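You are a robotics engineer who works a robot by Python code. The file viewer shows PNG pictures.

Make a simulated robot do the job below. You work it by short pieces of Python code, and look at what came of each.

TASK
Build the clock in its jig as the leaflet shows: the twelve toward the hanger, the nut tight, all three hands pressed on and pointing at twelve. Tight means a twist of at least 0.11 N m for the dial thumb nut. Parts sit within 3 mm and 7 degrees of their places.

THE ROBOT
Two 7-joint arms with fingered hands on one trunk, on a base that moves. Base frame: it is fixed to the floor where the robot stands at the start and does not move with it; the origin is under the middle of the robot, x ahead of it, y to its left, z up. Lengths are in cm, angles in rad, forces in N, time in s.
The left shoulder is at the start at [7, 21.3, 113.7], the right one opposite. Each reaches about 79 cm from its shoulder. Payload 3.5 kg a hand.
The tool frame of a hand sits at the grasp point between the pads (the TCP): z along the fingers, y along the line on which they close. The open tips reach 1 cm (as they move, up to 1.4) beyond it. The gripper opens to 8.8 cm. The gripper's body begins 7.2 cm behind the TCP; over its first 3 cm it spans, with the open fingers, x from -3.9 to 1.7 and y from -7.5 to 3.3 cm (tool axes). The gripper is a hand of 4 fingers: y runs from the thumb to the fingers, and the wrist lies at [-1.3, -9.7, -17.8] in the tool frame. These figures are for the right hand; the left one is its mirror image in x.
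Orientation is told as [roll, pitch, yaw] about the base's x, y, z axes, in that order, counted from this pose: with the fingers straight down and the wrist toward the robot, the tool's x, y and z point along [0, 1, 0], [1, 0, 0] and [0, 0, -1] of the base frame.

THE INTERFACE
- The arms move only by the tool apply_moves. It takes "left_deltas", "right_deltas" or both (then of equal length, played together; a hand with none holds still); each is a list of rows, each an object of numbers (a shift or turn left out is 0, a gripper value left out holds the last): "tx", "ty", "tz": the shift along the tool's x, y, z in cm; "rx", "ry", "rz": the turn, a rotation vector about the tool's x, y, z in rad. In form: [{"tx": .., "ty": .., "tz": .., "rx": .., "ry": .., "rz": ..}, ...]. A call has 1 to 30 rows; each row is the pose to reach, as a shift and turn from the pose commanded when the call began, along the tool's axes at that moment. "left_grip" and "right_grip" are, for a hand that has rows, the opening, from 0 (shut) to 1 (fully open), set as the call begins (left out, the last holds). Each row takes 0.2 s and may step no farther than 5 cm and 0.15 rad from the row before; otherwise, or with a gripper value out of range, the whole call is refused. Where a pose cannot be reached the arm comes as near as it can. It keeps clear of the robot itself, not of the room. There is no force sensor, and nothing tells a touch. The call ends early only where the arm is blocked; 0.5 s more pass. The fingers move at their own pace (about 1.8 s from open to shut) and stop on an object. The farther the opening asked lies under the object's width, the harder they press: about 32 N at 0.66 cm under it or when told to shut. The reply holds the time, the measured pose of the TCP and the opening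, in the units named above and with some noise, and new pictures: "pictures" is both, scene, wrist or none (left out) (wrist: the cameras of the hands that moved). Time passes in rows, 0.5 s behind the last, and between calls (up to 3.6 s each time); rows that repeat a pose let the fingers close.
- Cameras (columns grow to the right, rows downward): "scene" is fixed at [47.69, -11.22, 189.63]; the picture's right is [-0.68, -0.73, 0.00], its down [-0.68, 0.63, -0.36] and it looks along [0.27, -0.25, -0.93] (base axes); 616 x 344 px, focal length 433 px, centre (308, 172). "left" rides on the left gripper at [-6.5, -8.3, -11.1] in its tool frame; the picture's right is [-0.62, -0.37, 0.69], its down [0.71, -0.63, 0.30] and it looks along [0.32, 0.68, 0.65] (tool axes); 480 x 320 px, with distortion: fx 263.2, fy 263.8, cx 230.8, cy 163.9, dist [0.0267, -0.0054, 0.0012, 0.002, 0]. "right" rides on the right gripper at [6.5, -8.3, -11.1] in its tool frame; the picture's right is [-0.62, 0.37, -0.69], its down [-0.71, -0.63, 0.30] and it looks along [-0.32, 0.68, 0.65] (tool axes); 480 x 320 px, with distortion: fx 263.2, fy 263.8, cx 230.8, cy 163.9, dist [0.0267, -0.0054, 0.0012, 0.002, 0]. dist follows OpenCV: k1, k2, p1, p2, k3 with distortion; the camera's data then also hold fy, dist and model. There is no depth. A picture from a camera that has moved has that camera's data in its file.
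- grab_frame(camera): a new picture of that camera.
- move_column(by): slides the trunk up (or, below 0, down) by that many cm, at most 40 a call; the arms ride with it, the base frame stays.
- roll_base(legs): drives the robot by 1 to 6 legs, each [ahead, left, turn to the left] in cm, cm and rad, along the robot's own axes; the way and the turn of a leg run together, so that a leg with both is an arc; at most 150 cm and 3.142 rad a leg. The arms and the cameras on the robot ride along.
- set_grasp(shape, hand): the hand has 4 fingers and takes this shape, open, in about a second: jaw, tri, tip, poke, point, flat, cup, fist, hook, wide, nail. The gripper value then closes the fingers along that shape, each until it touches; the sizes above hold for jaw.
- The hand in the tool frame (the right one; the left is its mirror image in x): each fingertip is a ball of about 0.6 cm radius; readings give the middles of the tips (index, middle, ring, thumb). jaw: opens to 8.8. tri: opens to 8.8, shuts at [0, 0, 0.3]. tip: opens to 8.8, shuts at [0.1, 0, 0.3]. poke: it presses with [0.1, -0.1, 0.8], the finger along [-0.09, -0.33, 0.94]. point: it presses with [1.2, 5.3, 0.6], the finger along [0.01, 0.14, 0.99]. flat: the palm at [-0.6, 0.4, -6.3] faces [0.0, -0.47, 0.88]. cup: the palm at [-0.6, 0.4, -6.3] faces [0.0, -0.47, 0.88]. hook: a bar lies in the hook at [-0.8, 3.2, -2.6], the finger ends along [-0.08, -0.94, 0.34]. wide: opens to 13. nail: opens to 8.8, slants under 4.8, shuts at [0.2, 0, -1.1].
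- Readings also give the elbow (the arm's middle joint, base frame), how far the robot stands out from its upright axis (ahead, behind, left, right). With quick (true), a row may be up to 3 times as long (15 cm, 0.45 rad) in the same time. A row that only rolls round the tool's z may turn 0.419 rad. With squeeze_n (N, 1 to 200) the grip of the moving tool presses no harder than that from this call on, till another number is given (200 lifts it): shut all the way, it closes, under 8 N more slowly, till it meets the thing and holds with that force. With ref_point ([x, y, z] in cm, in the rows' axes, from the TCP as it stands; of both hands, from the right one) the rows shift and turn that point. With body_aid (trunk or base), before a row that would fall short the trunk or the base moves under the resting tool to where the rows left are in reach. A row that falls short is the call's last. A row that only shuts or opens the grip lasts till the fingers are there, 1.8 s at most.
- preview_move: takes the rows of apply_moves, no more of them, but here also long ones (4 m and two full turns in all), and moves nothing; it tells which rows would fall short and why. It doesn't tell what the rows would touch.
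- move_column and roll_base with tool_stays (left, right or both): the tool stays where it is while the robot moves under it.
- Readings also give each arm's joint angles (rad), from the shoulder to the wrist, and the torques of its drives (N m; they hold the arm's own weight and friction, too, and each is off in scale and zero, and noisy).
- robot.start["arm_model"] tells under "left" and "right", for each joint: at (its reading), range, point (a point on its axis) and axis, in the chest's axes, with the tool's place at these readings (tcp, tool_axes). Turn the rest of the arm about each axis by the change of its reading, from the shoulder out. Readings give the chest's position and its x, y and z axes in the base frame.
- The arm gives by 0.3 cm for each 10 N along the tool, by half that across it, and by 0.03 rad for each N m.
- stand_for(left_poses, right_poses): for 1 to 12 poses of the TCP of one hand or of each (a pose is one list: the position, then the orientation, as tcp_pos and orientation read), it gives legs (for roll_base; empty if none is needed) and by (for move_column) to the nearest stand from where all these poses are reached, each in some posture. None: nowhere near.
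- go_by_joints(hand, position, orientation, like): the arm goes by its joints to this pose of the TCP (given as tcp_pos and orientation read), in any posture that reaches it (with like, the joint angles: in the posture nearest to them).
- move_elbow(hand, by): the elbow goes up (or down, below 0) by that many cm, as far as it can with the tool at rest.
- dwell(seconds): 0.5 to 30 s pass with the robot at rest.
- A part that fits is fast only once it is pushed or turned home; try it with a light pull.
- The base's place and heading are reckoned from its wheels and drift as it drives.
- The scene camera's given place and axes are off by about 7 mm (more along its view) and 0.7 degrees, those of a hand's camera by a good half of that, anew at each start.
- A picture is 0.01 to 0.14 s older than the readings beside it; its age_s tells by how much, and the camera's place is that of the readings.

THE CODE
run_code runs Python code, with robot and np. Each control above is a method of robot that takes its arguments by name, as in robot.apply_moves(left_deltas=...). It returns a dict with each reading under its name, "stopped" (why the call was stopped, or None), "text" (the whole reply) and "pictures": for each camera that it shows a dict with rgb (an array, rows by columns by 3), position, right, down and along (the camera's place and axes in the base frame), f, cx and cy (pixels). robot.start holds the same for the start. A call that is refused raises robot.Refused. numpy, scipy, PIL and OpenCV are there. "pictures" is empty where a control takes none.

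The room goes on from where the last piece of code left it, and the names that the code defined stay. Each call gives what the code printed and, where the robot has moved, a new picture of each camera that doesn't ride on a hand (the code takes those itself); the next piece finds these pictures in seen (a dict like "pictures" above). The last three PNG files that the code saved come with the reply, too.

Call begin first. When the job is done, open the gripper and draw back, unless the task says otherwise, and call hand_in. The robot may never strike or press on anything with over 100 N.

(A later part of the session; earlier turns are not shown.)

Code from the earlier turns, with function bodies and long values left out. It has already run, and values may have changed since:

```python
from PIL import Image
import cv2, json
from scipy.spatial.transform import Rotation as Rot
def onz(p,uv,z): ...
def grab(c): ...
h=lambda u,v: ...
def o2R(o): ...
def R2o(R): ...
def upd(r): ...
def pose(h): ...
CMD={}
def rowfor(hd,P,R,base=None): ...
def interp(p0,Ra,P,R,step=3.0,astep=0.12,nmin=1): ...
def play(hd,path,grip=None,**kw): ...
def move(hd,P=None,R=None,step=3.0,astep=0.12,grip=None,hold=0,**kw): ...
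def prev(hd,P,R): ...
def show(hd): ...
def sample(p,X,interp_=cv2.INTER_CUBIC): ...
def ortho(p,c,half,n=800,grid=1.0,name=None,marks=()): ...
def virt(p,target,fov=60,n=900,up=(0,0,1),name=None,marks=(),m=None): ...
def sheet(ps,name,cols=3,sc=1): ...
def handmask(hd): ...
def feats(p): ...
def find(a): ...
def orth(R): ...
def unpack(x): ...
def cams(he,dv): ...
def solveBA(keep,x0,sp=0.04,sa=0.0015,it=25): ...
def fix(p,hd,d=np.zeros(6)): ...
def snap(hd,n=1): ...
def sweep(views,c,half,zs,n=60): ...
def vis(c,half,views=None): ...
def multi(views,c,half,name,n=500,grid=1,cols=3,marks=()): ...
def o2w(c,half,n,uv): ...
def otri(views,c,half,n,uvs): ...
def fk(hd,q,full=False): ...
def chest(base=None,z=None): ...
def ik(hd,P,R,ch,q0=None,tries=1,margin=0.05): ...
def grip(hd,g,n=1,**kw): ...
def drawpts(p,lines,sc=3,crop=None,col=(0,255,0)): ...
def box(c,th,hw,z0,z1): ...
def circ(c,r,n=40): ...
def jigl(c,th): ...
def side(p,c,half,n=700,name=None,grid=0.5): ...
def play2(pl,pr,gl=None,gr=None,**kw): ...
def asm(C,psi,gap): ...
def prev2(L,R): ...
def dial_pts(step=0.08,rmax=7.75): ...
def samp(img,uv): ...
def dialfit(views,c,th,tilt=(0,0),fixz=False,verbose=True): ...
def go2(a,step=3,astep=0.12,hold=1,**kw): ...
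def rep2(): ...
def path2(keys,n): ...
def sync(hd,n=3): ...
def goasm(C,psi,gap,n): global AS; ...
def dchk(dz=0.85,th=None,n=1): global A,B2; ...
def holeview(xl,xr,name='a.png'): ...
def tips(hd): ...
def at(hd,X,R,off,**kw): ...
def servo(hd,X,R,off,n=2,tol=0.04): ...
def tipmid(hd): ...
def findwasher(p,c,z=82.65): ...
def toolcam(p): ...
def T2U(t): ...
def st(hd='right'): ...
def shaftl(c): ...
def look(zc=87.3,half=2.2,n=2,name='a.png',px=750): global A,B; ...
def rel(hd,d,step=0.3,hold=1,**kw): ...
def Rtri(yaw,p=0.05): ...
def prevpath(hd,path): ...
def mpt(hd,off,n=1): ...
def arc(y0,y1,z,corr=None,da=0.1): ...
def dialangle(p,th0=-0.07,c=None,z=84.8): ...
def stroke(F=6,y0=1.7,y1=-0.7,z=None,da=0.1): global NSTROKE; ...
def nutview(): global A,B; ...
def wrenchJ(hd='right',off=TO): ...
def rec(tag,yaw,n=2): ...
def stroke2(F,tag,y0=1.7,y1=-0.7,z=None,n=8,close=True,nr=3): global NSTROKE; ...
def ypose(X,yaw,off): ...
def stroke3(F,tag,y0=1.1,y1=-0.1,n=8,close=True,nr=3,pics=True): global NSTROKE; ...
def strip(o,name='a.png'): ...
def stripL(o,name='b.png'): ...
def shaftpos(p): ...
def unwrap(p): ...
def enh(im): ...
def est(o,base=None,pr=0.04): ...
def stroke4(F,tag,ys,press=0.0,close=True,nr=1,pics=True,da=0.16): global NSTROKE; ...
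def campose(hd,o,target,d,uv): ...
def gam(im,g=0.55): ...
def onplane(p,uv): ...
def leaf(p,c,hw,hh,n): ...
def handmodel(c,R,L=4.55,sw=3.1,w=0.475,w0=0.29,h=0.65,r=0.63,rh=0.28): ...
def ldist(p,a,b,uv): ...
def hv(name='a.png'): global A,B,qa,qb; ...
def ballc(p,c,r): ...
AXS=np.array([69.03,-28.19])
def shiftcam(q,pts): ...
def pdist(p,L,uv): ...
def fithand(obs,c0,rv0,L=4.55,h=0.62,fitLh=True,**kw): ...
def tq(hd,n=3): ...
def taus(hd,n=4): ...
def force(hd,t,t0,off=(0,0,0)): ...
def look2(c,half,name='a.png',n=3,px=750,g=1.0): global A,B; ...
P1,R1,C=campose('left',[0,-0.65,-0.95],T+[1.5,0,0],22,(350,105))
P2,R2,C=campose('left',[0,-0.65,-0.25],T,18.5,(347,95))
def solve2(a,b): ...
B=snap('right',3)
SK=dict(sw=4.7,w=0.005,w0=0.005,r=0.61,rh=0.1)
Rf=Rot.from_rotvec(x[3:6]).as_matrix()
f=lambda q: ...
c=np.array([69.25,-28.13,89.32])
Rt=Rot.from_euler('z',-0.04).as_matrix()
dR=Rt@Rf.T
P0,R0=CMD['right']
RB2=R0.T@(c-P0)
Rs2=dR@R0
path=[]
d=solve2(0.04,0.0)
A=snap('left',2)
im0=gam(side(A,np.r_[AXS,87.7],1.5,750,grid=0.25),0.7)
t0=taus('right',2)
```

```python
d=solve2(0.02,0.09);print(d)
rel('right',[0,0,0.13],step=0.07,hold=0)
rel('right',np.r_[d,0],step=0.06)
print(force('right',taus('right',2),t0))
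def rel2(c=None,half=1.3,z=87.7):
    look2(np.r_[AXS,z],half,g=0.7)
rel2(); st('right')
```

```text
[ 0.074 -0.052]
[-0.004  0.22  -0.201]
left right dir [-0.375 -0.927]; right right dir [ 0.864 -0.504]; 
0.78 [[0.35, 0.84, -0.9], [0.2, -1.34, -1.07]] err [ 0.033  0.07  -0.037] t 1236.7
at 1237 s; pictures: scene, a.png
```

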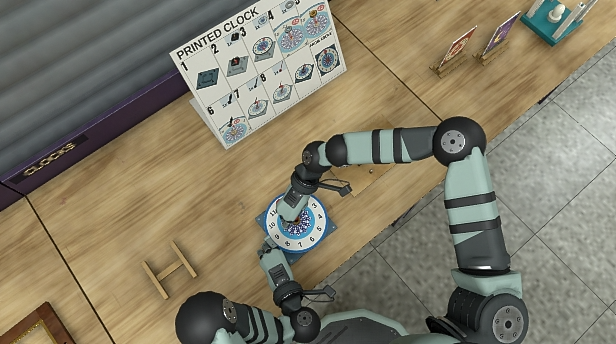

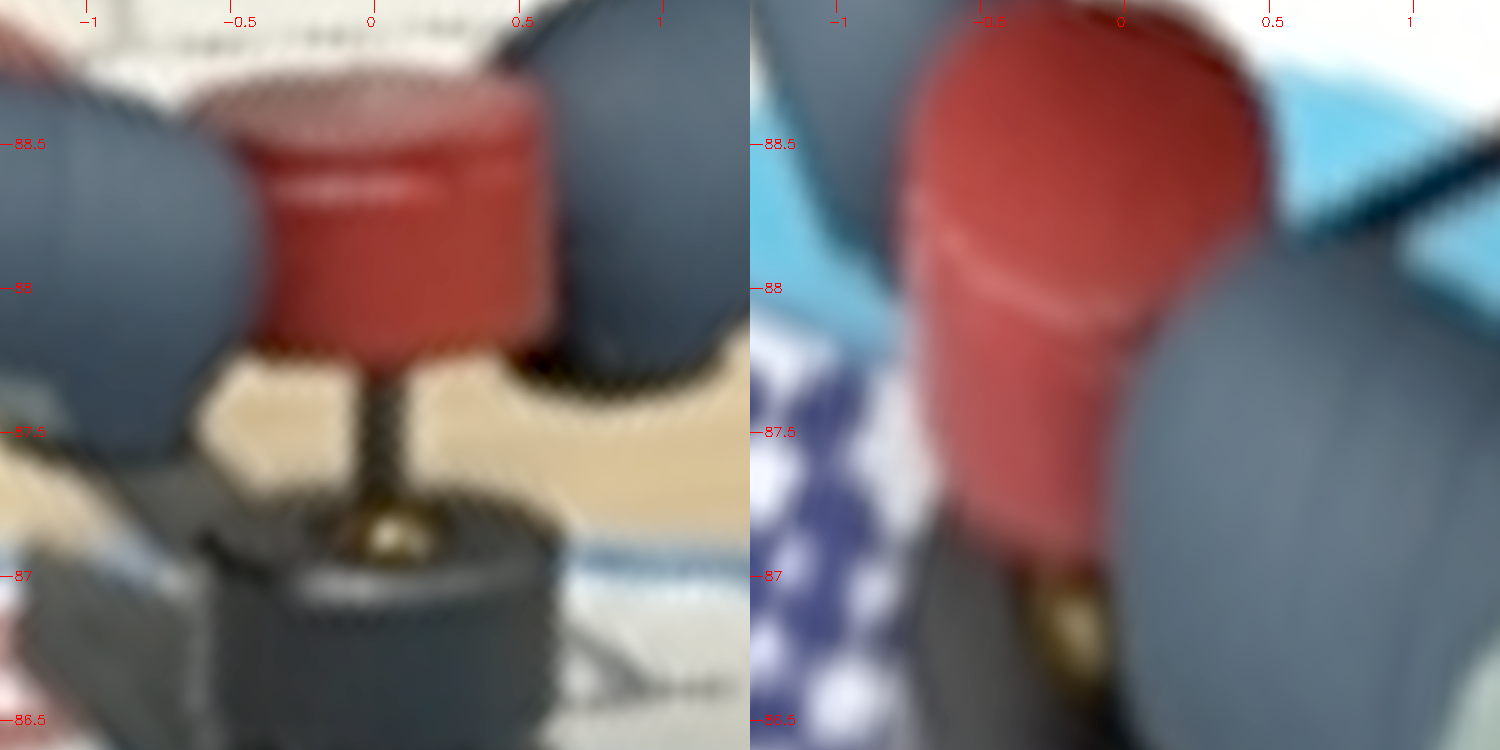

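```python
ims=[]
for dz in (0.14,0.1,0.1):
    rel('right',[0,0.0,-dz],step=0.05)
    F=force('right',taus('right',2),t0); A=snap('left',2); print(dz,F); st('right')
    ims.append(gam(side(A,np.r_[AXS,87.6],1.3,600,grid=0.25),0.7))
    if F[2]<-1.6: break
sheet(ims,'b.png',3); rel2()
```

```text
0.14 [ 0.33  -0.236 -0.486]
0.78 [[0.35, 0.84, -0.9], [0.2, -1.34, -1.07]] err [ 0.113  0.07  -0.047] t 1239.1
0.1 [ 0.538 -0.218 -0.891]
0.78 [[0.35, 0.84, -0.9], [0.2, -1.34, -1.07]] err [ 0.113  0.09  -0.047] t 1241.2
0.1 [-0.046  0.081  0.35 ]
0.78 [[0.35, 0.84, -0.9], [0.2, -1.34, -1.07]] err [ 0.153  0.19  -0.227] t 1243.4
left right dir [-0.375 -0.927]; right right dir [ 0.863 -0.506];
at 1244 s; pictures: scene, b.png, a.png
```

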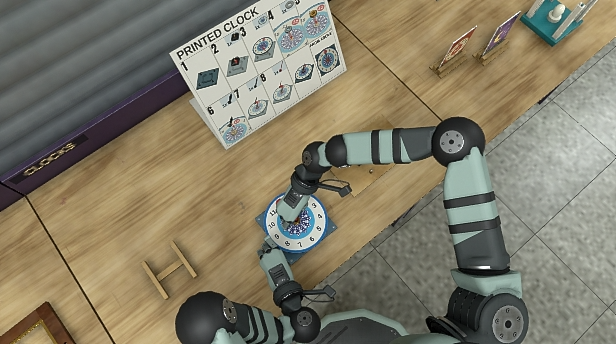

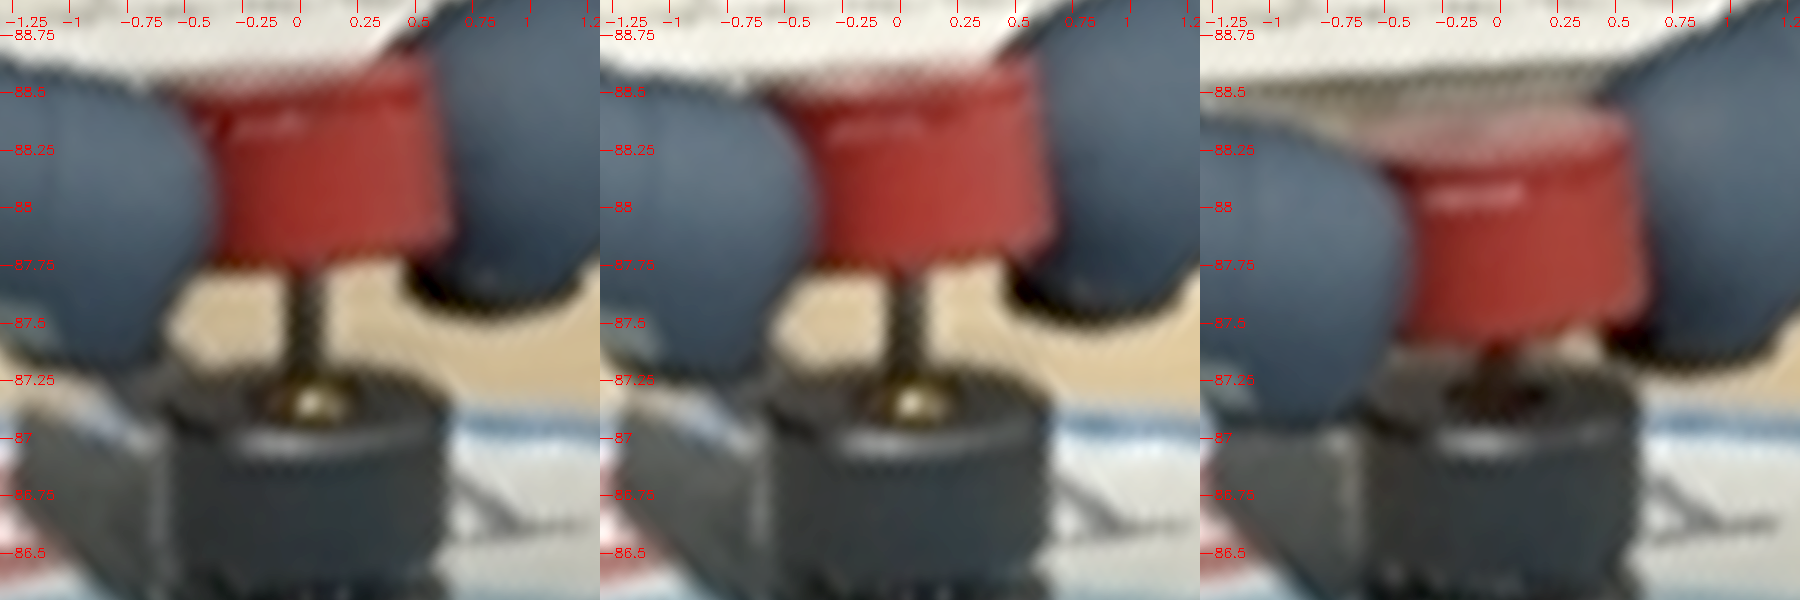

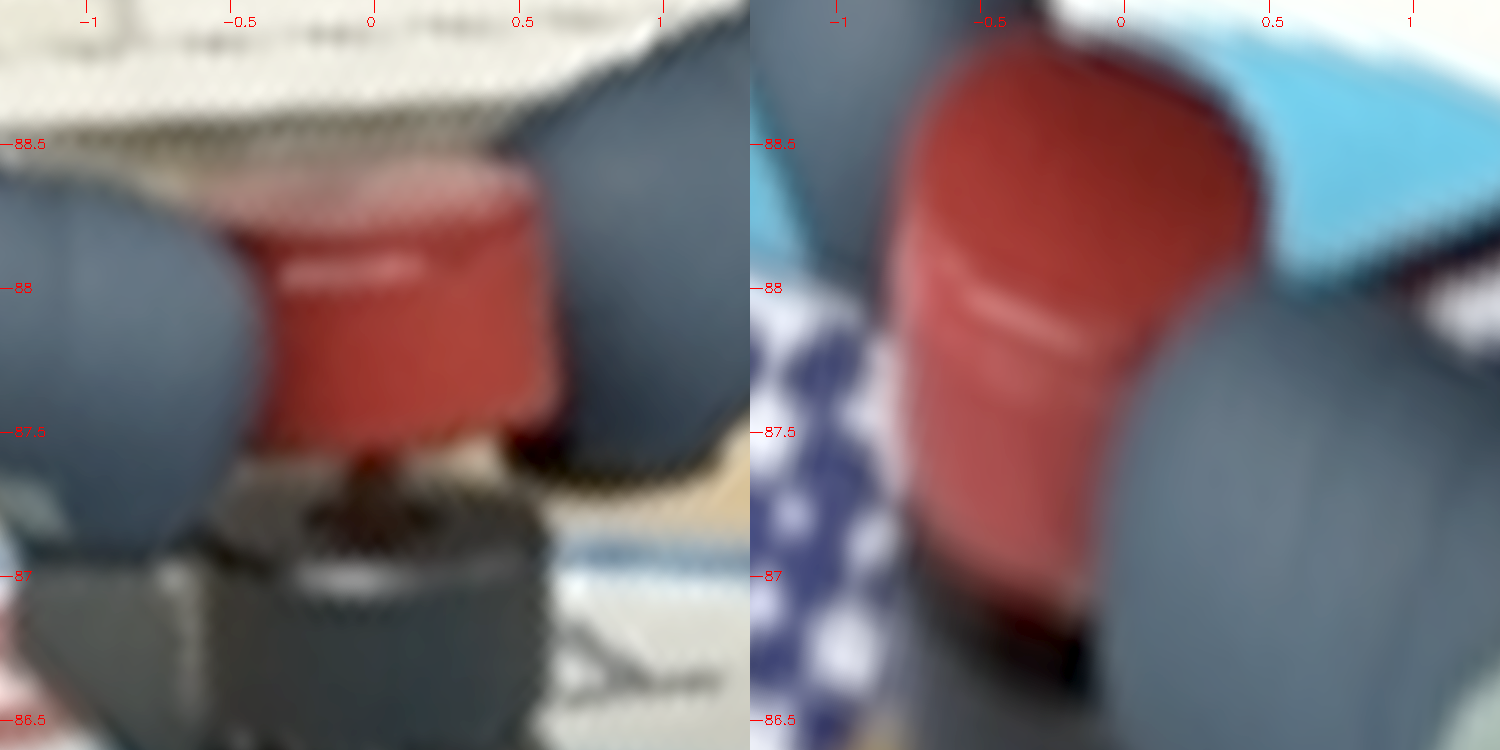

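```python
qA=virt(A,[70,-28.3,88],20,1200,m=800); Image.fromarray(gam(qA['rgb'],0.7)).save('a.png')
qB=virt(B,[69.8,-28.3,88],24,1000); Image.fromarray(gam(qB['rgb'],0.55)).save('b.png')
```

```text
at 1244 s; pictures: a.png, b.png
```

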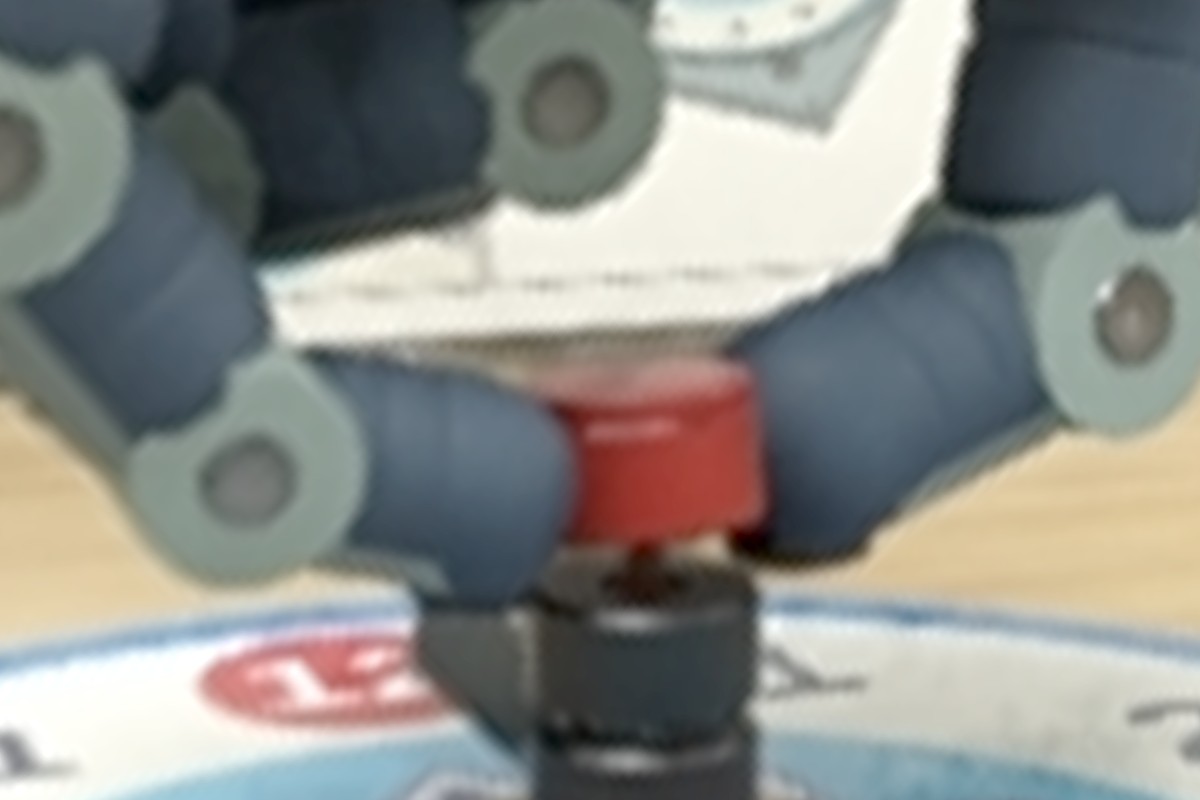

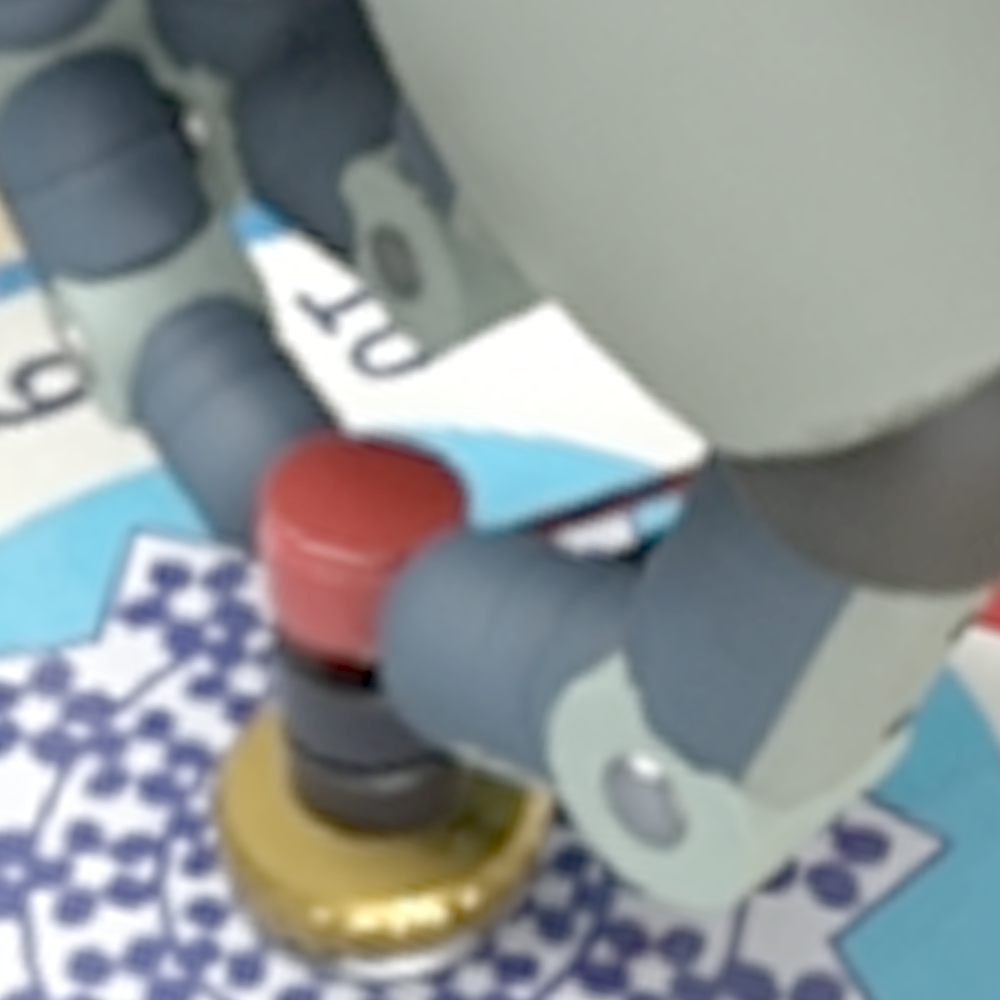

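```python
A1=A
move('left',[71,-16.5,89.5],[0,-0.65,-0.6],step=1.5); move('left',P1,R1,step=1.2,hold=1)
A=snap('left',3);B=snap('right',3); st('right')
qA0=virt(A,[71.5,-28.3,87.4],28,1200,name='a.png',m=700)
qB=virt(B,[69.8,-28.3,88],24,1000); Image.fromarray(gam(qB['rgb'],0.55)).save('b.png')
```

```text
0.77 [[0.35, 0.84, -0.9], [0.2, -1.34, -1.07]] err [ 0.133  0.12  -0.197] t 1249.3
at 1249 s; pictures: scene, a.png, b.png
```

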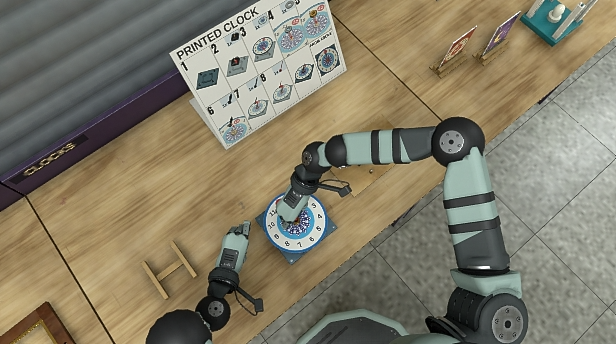

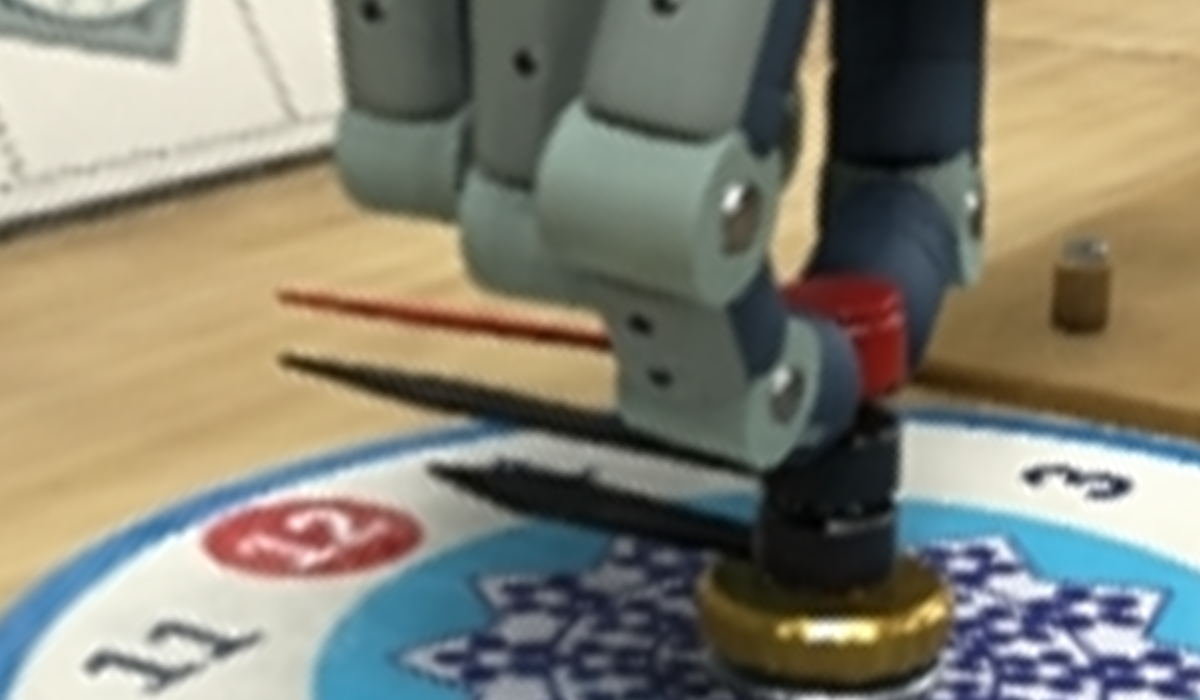

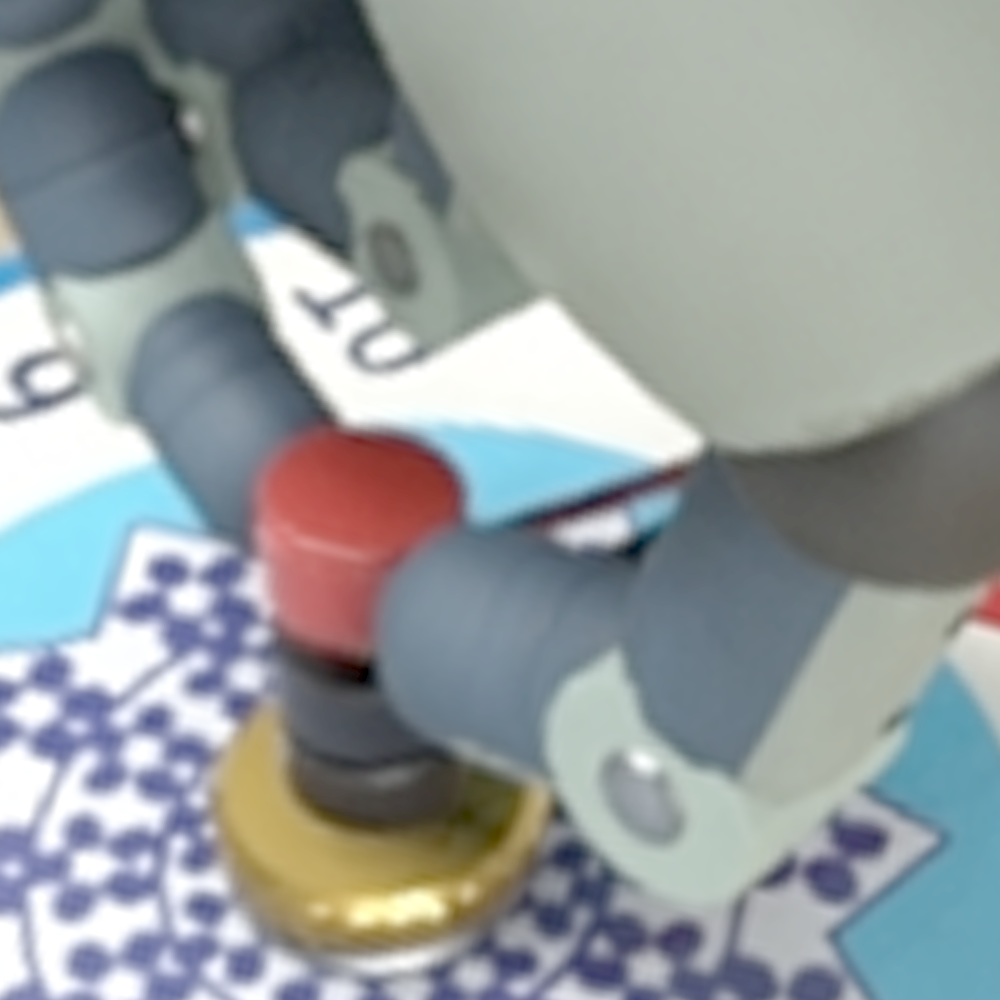

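```python
qA02,s2=shiftcam(qA0,[(np.r_[AXS,86.41]+0.6*np.array([-0.43,0.9,0]),(826,528))])
qB2,s3=shiftcam(qB,[(np.r_[AXS,85.55],(383,797))])
qA2,s1=shiftcam(qA,[(np.r_[AXS,87.19],(645,590))]); print(s1,s2,s3)
for nm,uv,z in(('min',(277,358),86.62),('hour',(427,467),85.85)):
    X=onz(qA02,uv,z); d=X[:2]-AXS; print(nm,X,np.hypot(*d),np.arctan2(d[1],d[0]))
obs=[(qA2,1,u) for u in[(527,388),(630,360),(750,368),(640,406)]]+[(qA2,0,u) for u in[(570,542),(660,545),(765,518)]]
obs+=[(qA02,'tip',(274,294)),(qA02,4,(605,343)),(qA02,1,(903,297)),(qA02,1,(845,276)),(qA02,0,(890,392))]
obs+=[(qB2,1,u) for u in[(253,495),(350,427),(463,490),(330,547),(285,443)]]+[(qB2,0,u) for u in[(268,605),(345,657),(300,640)]]+[(qB2,4,u) for u in[(530,521),(690,468)]]
x,res,m=fithand(obs,np.r_[AXS,87.5,0,0.05,-0.1],[],L=6.92,h=0.75,**SK); print(x,res.round(0))
Rf=Rot.from_rotvec(x[3:6]).as_matrix(); print(Rf)
f=lambda q:cv2.resize(drawpts(dict(q,rgb=gam(q['rgb'],0.6)),m,1),None,fx=0.8,fy=0.8)
sheet([f(qA2)[100:600,:800],f(qA02)[:500,100:900],f(qB2)[250:750,:800]],'a.png',2)
```

```text
[ 0.004 -0.027] [ 0.024 -0.043] [ 0.117 -0.057]
min [ 75.674 -28.697  86.62 ] 6.663753610313708 -0.07612845135412596
hour [ 73.619 -28.478  85.85 ] 4.597819564265843 -0.0627635158472225
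[ 68.961 -28.14   87.611  -0.047   0.056  -0.09    6.832   0.789] [ 2.  5.  4. 10.  2.  1. 11. -2. -0.  2.  5.  3.  2.  4.  7.  8. 10.  9.  4.  1.  3.  3.  1. -4.  2.]
[[ 0.994  0.088  0.058]
 [-0.091  0.995  0.044]
 [-0.054 -0.049  0.997]]
at 1249 s; pictures: a.png
```

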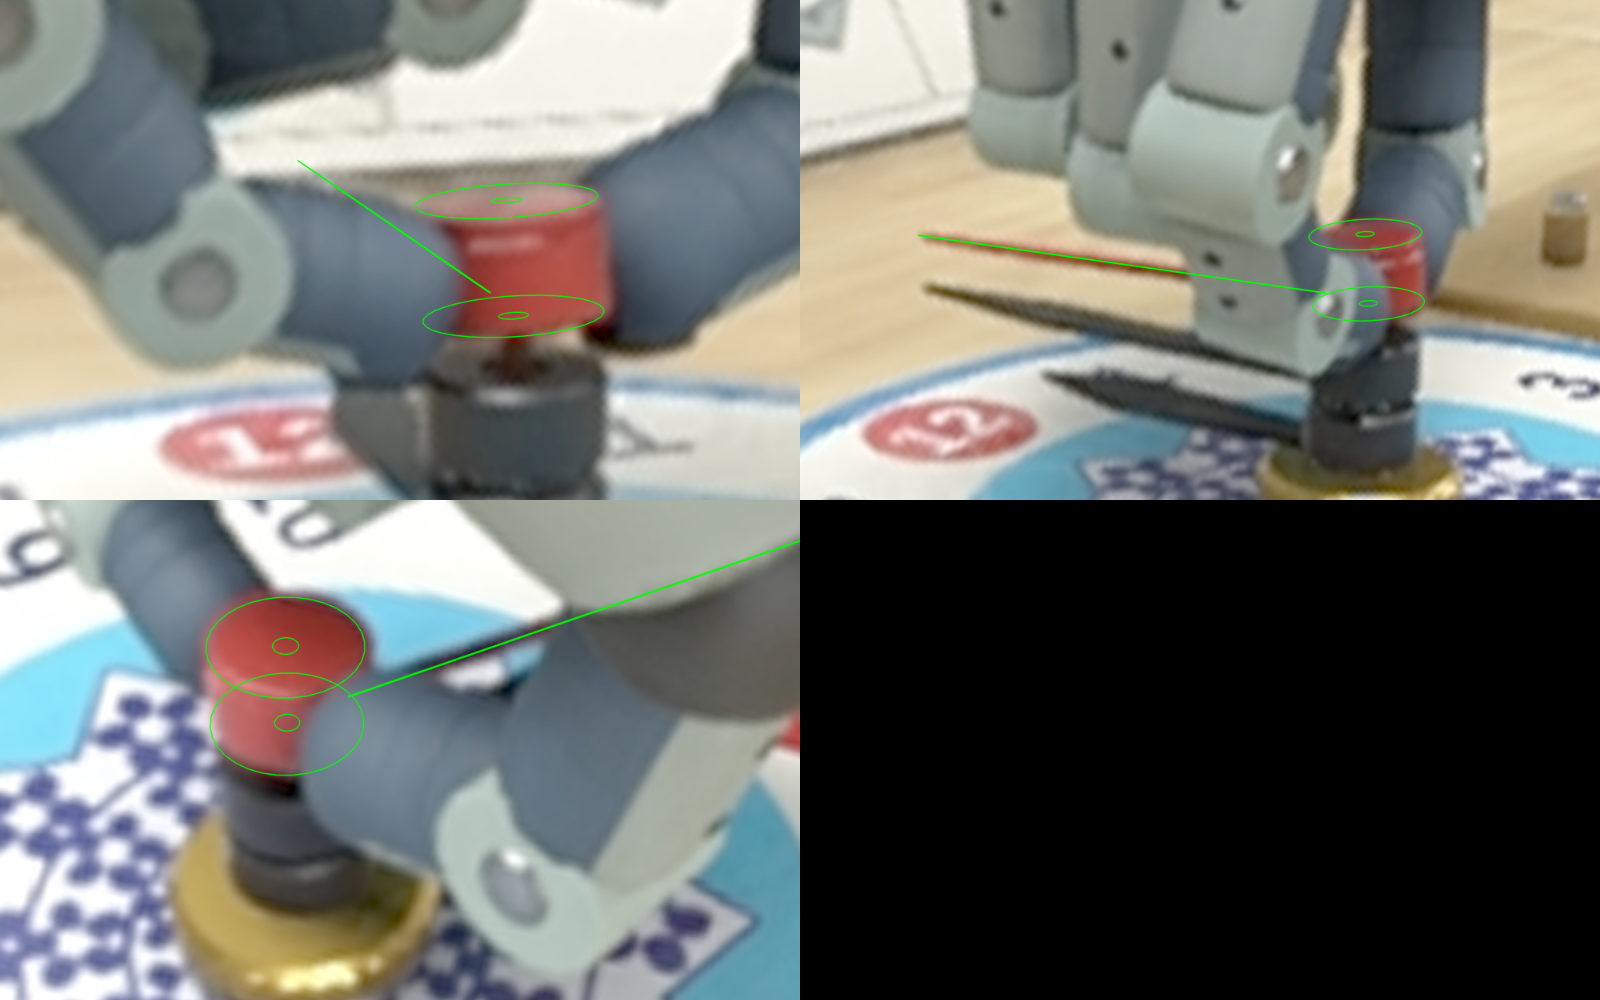

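```python
dR=Rot.from_rotvec([0.03,-0.04,0.058]).as_matrix()
P0,R0=CMD['right']; c=P0+R0@RB2+np.array([0,0,0.15])
path=[]
for s_ in np.linspace(0,1,6)[1:]:
    D=Rot.from_rotvec(Rot.from_matrix(dR).as_rotvec()*s_).as_matrix(); path.append((c+D@(P0-c),D@R0))
play('right',path+[path[-1]])
print(force('right',taus('right',2),t0))
A=snap('left',3);B=snap('right',3); st('right')
qA0=virt(A,[71.5,-28.3,87.4],28,1200,name='a.png',m=700)
qB=virt(B,[69.8,-28.3,88],24,1000); Image.fromarray(gam(qB['rgb'],0.55)).save('b.png')
```

```text
[-0.089  0.132  0.007]
0.77 [[0.35, 0.84, -0.9], [0.2, -1.34, -1.07]] err [ 0.107  0.088 -0.204] t 1252.8
at 1253 s; pictures: scene, a.png, b.png
```

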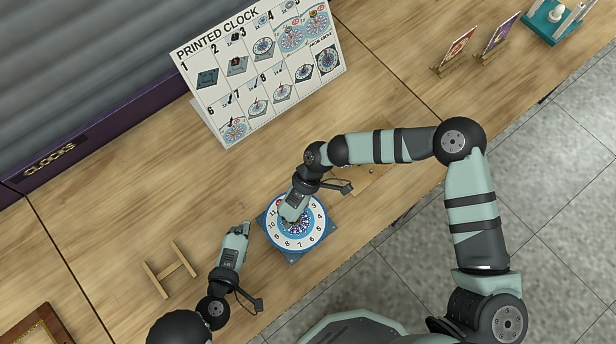

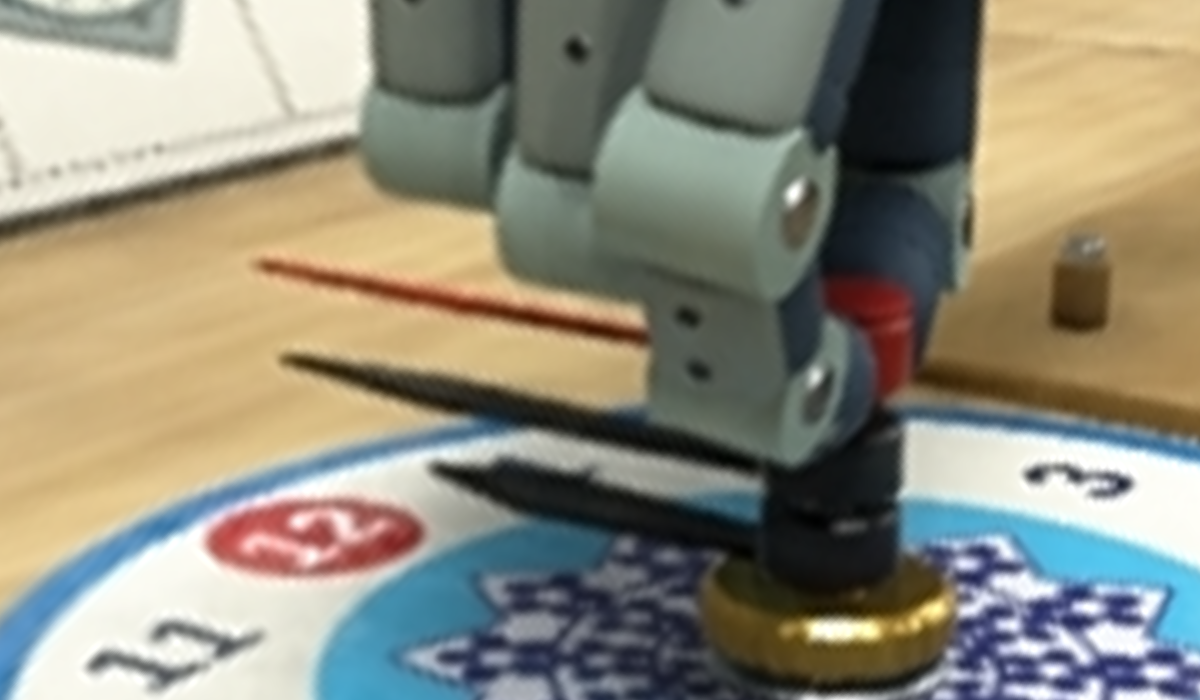

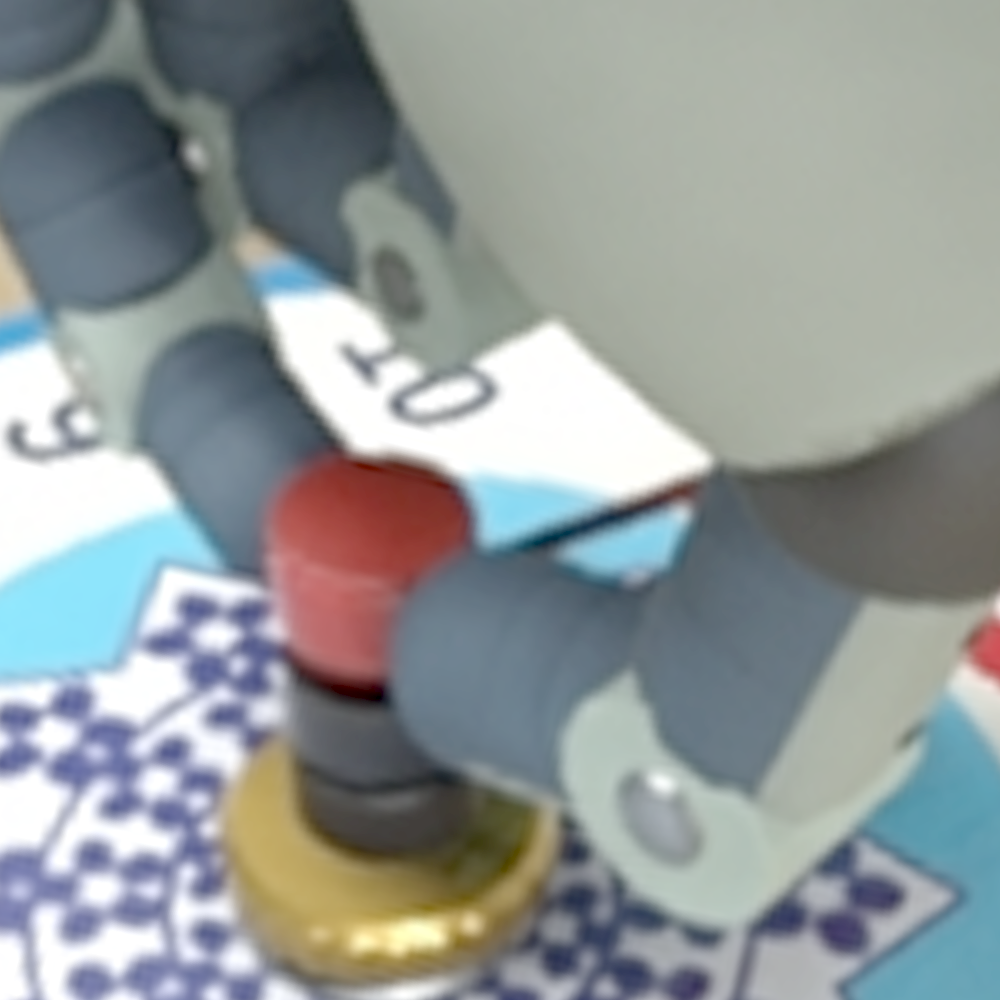

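```python
ims=[]
for dz in (0.12,0.1,0.08,0.08,0.07,0.07):
    rel('right',[0,0.0,-dz],step=0.05)
    F=force('right',taus('right',2),t0); A=snap('left',2); print(dz,F); st('right')
    ims.append(virt(A,[71.8,-28.3,87.2],22,900,m=330)['rgb'])
    if F[2]<-3.3: break
sheet(ims,'a.png',2)
```

```text
0.12 [ 0.129 -0.353  0.104]
0.77 [[0.35, 0.84, -0.9], [0.2, -1.34, -1.07]] err [ 0.117  0.068 -0.134] t 1255.1
0.1 [ 0.12  -0.109  0.121]
0.77 [[0.35, 0.84, -0.9], [0.2, -1.34, -1.07]] err [ 0.227  0.268 -0.014] t 1257.3
0.08 [-0.402  0.65  -0.551]
0.77 [[0.35, 0.84, -0.9], [0.2, -1.34, -1.07]] err [ 0.157  0.248 -0.154] t 1259.6
0.08 [-0.089  0.361 -1.112]
0.78 [[0.35, 0.84, -0.9], [0.2, -1.34, -1.07]] err [ 0.187  0.248 -0.104] t 1261.8
0.07 [ 0.319  0.393 -1.513]
0.79 [[0.27, 0.84, -1.07], [0.2, -1.34, -1.07]] err [ 0.197  0.248 -0.054] t 1264.0
0.07 [ 0.686  0.707 -3.086]
0.79 [[0.27, 0.84, -1.07], [0.13, -1.25, -1.21]] err [0.227 0.148 0.026] t 1266.3
at 1266 s; pictures: scene, a.png
```

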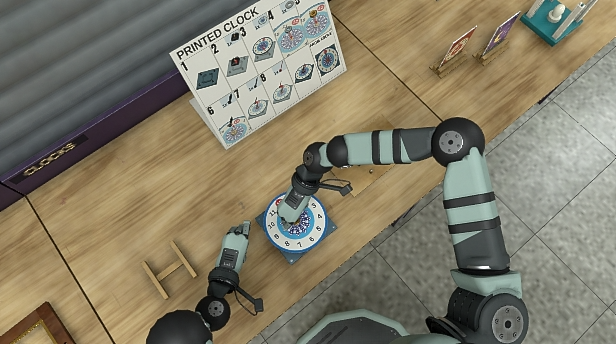

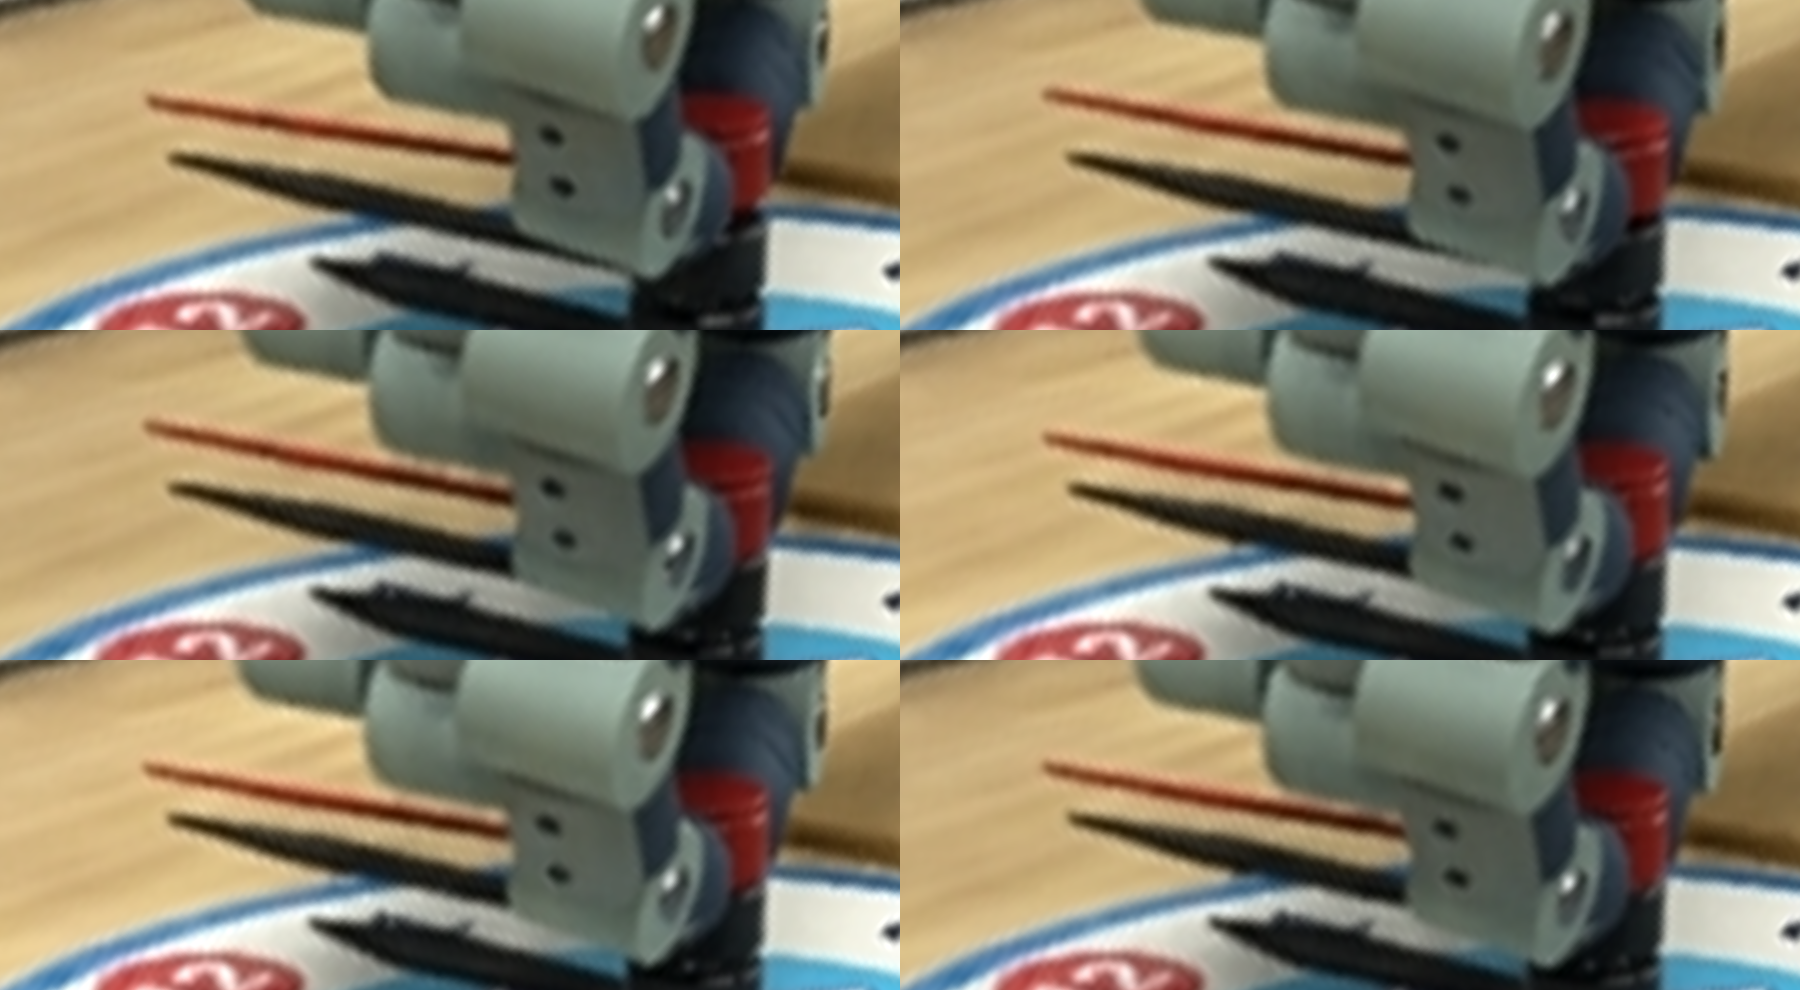

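```python
move('left',[71,-16.5,89.5],[0,-0.65,-0.6],step=1.5); move('left',P2,R2,step=1.2,hold=1)
A=snap('left',3); ims=[gam(side(A,np.r_[AXS,86.9],1.7,600,grid=0.25),0.7)]
for dz in (0.28,0.1,0.1,0.08,0.08):
    rel('right',[0,0.0,dz],step=0.07)
    F=force('right',taus('right',2),t0); A=snap('left',2); print(dz,F); st('right')
    ims.append(gam(side(A,np.r_[AXS,86.9],1.7,600,grid=0.25),0.7))
    if F[2]>1.5 : break
sheet(ims,'a.png',3)
```

```text
0.28 [0.005 0.179 0.718]
0.71 [[0.29, 0.77, -0.94], [0.17, -1.31, -1.1]] err [ 0.027  0.048 -0.214] t 1272.5
0.1 [-0.499  0.145  0.797]
0.71 [[0.29, 0.77, -0.94], [0.19, -1.28, -1.17]] err [ 0.037  0.098 -0.184] t 1274.7
0.1 [-0.094  0.071 -0.119]
0.6 [[0.41, 0.7, -0.97], [0.25, -1.2, -1.22]] err [-0.003  0.168 -0.114] t 1277.0
0.08 [-0.098 -0.136  0.471]
0.6 [[0.41, 0.7, -0.97], [0.25, -1.2, -1.22]] err [-0.013  0.188 -0.154] t 1279.1
0.08 [-0.644  0.332  0.059]
0.57 [[0.33, 0.7, -1.07], [0.16, -1.37, -1.11]] err [ 0.017  0.208 -0.164] t 1281.3
at 1281 s; pictures: scene, a.png
```

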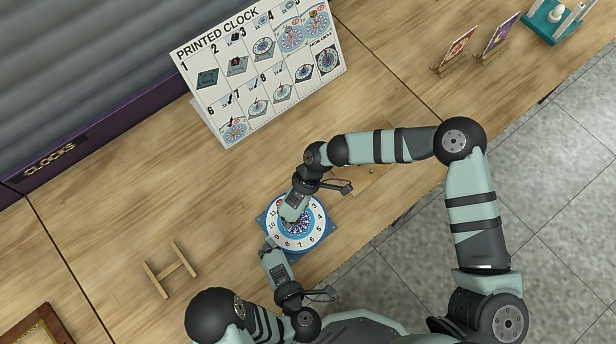

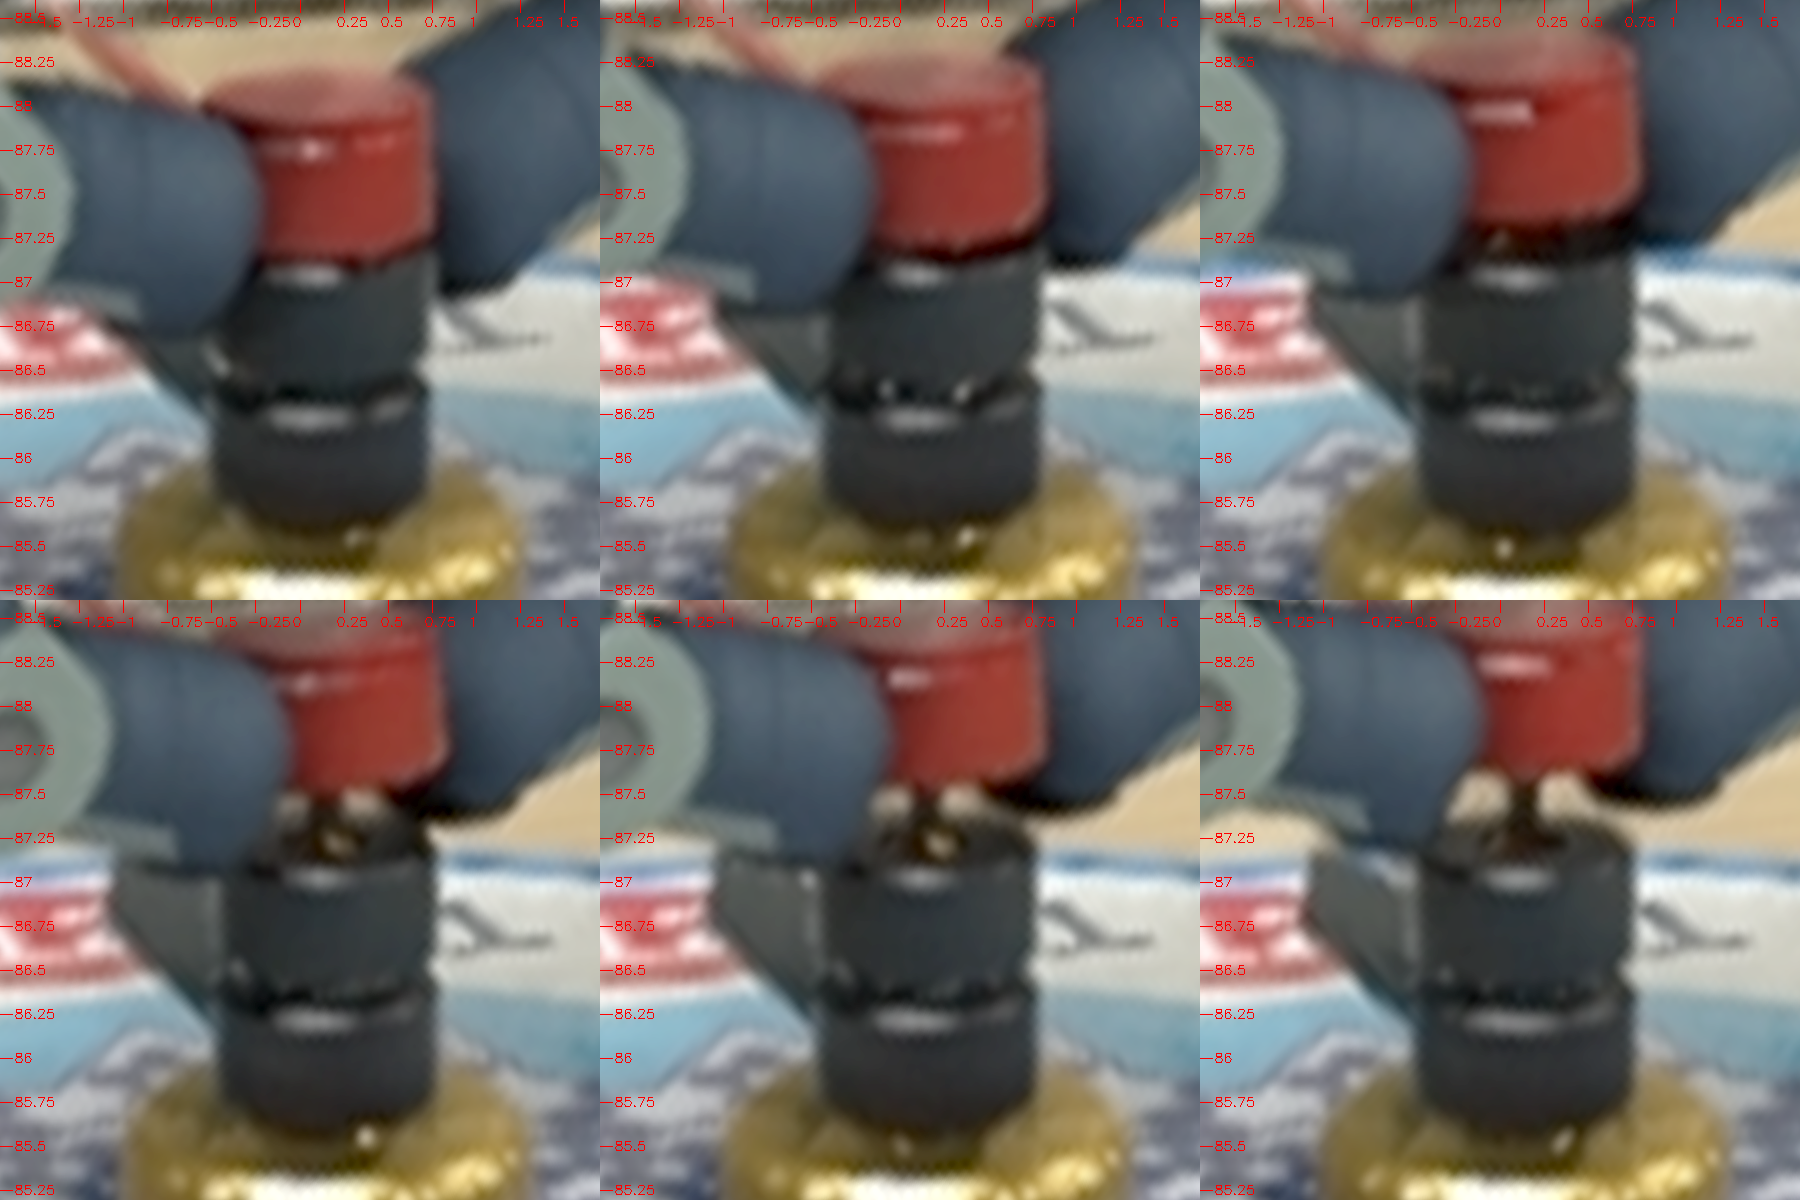

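```python
ims=[]
for dz in (0.25,0.13,0.1):
    rel('right',[0,0.0,-dz],step=0.06)
    F=force('right',taus('right',2),t0); A=snap('left',2); print(dz,F); st('right')
    ims.append(gam(side(A,np.r_[AXS,87.2],1.7,600,grid=0.25),0.7))
    if F[2]<-1.2: break
sheet(ims,'a.png',3)
B=snap('right',3)
Image.fromarray(gam(ortho(B,[71,-28.3,87.4],3.5,800,grid=0.5),0.55)).save('b.png')
```

```text
0.25 [-0.064  0.97  -1.029]
0.62 [[0.33, 0.7, -1.07], [0.25, -1.29, -1.15]] err [-0.043  0.228 -0.044] t 1284.1
0.13 [ 0.736  0.415 -3.487]
0.67 [[0.33, 0.7, -1.07], [0.17, -1.18, -1.16]] err [-0.023  0.208  0.056] t 1286.5
at 1287 s; pictures: scene, a.png, b.png
```

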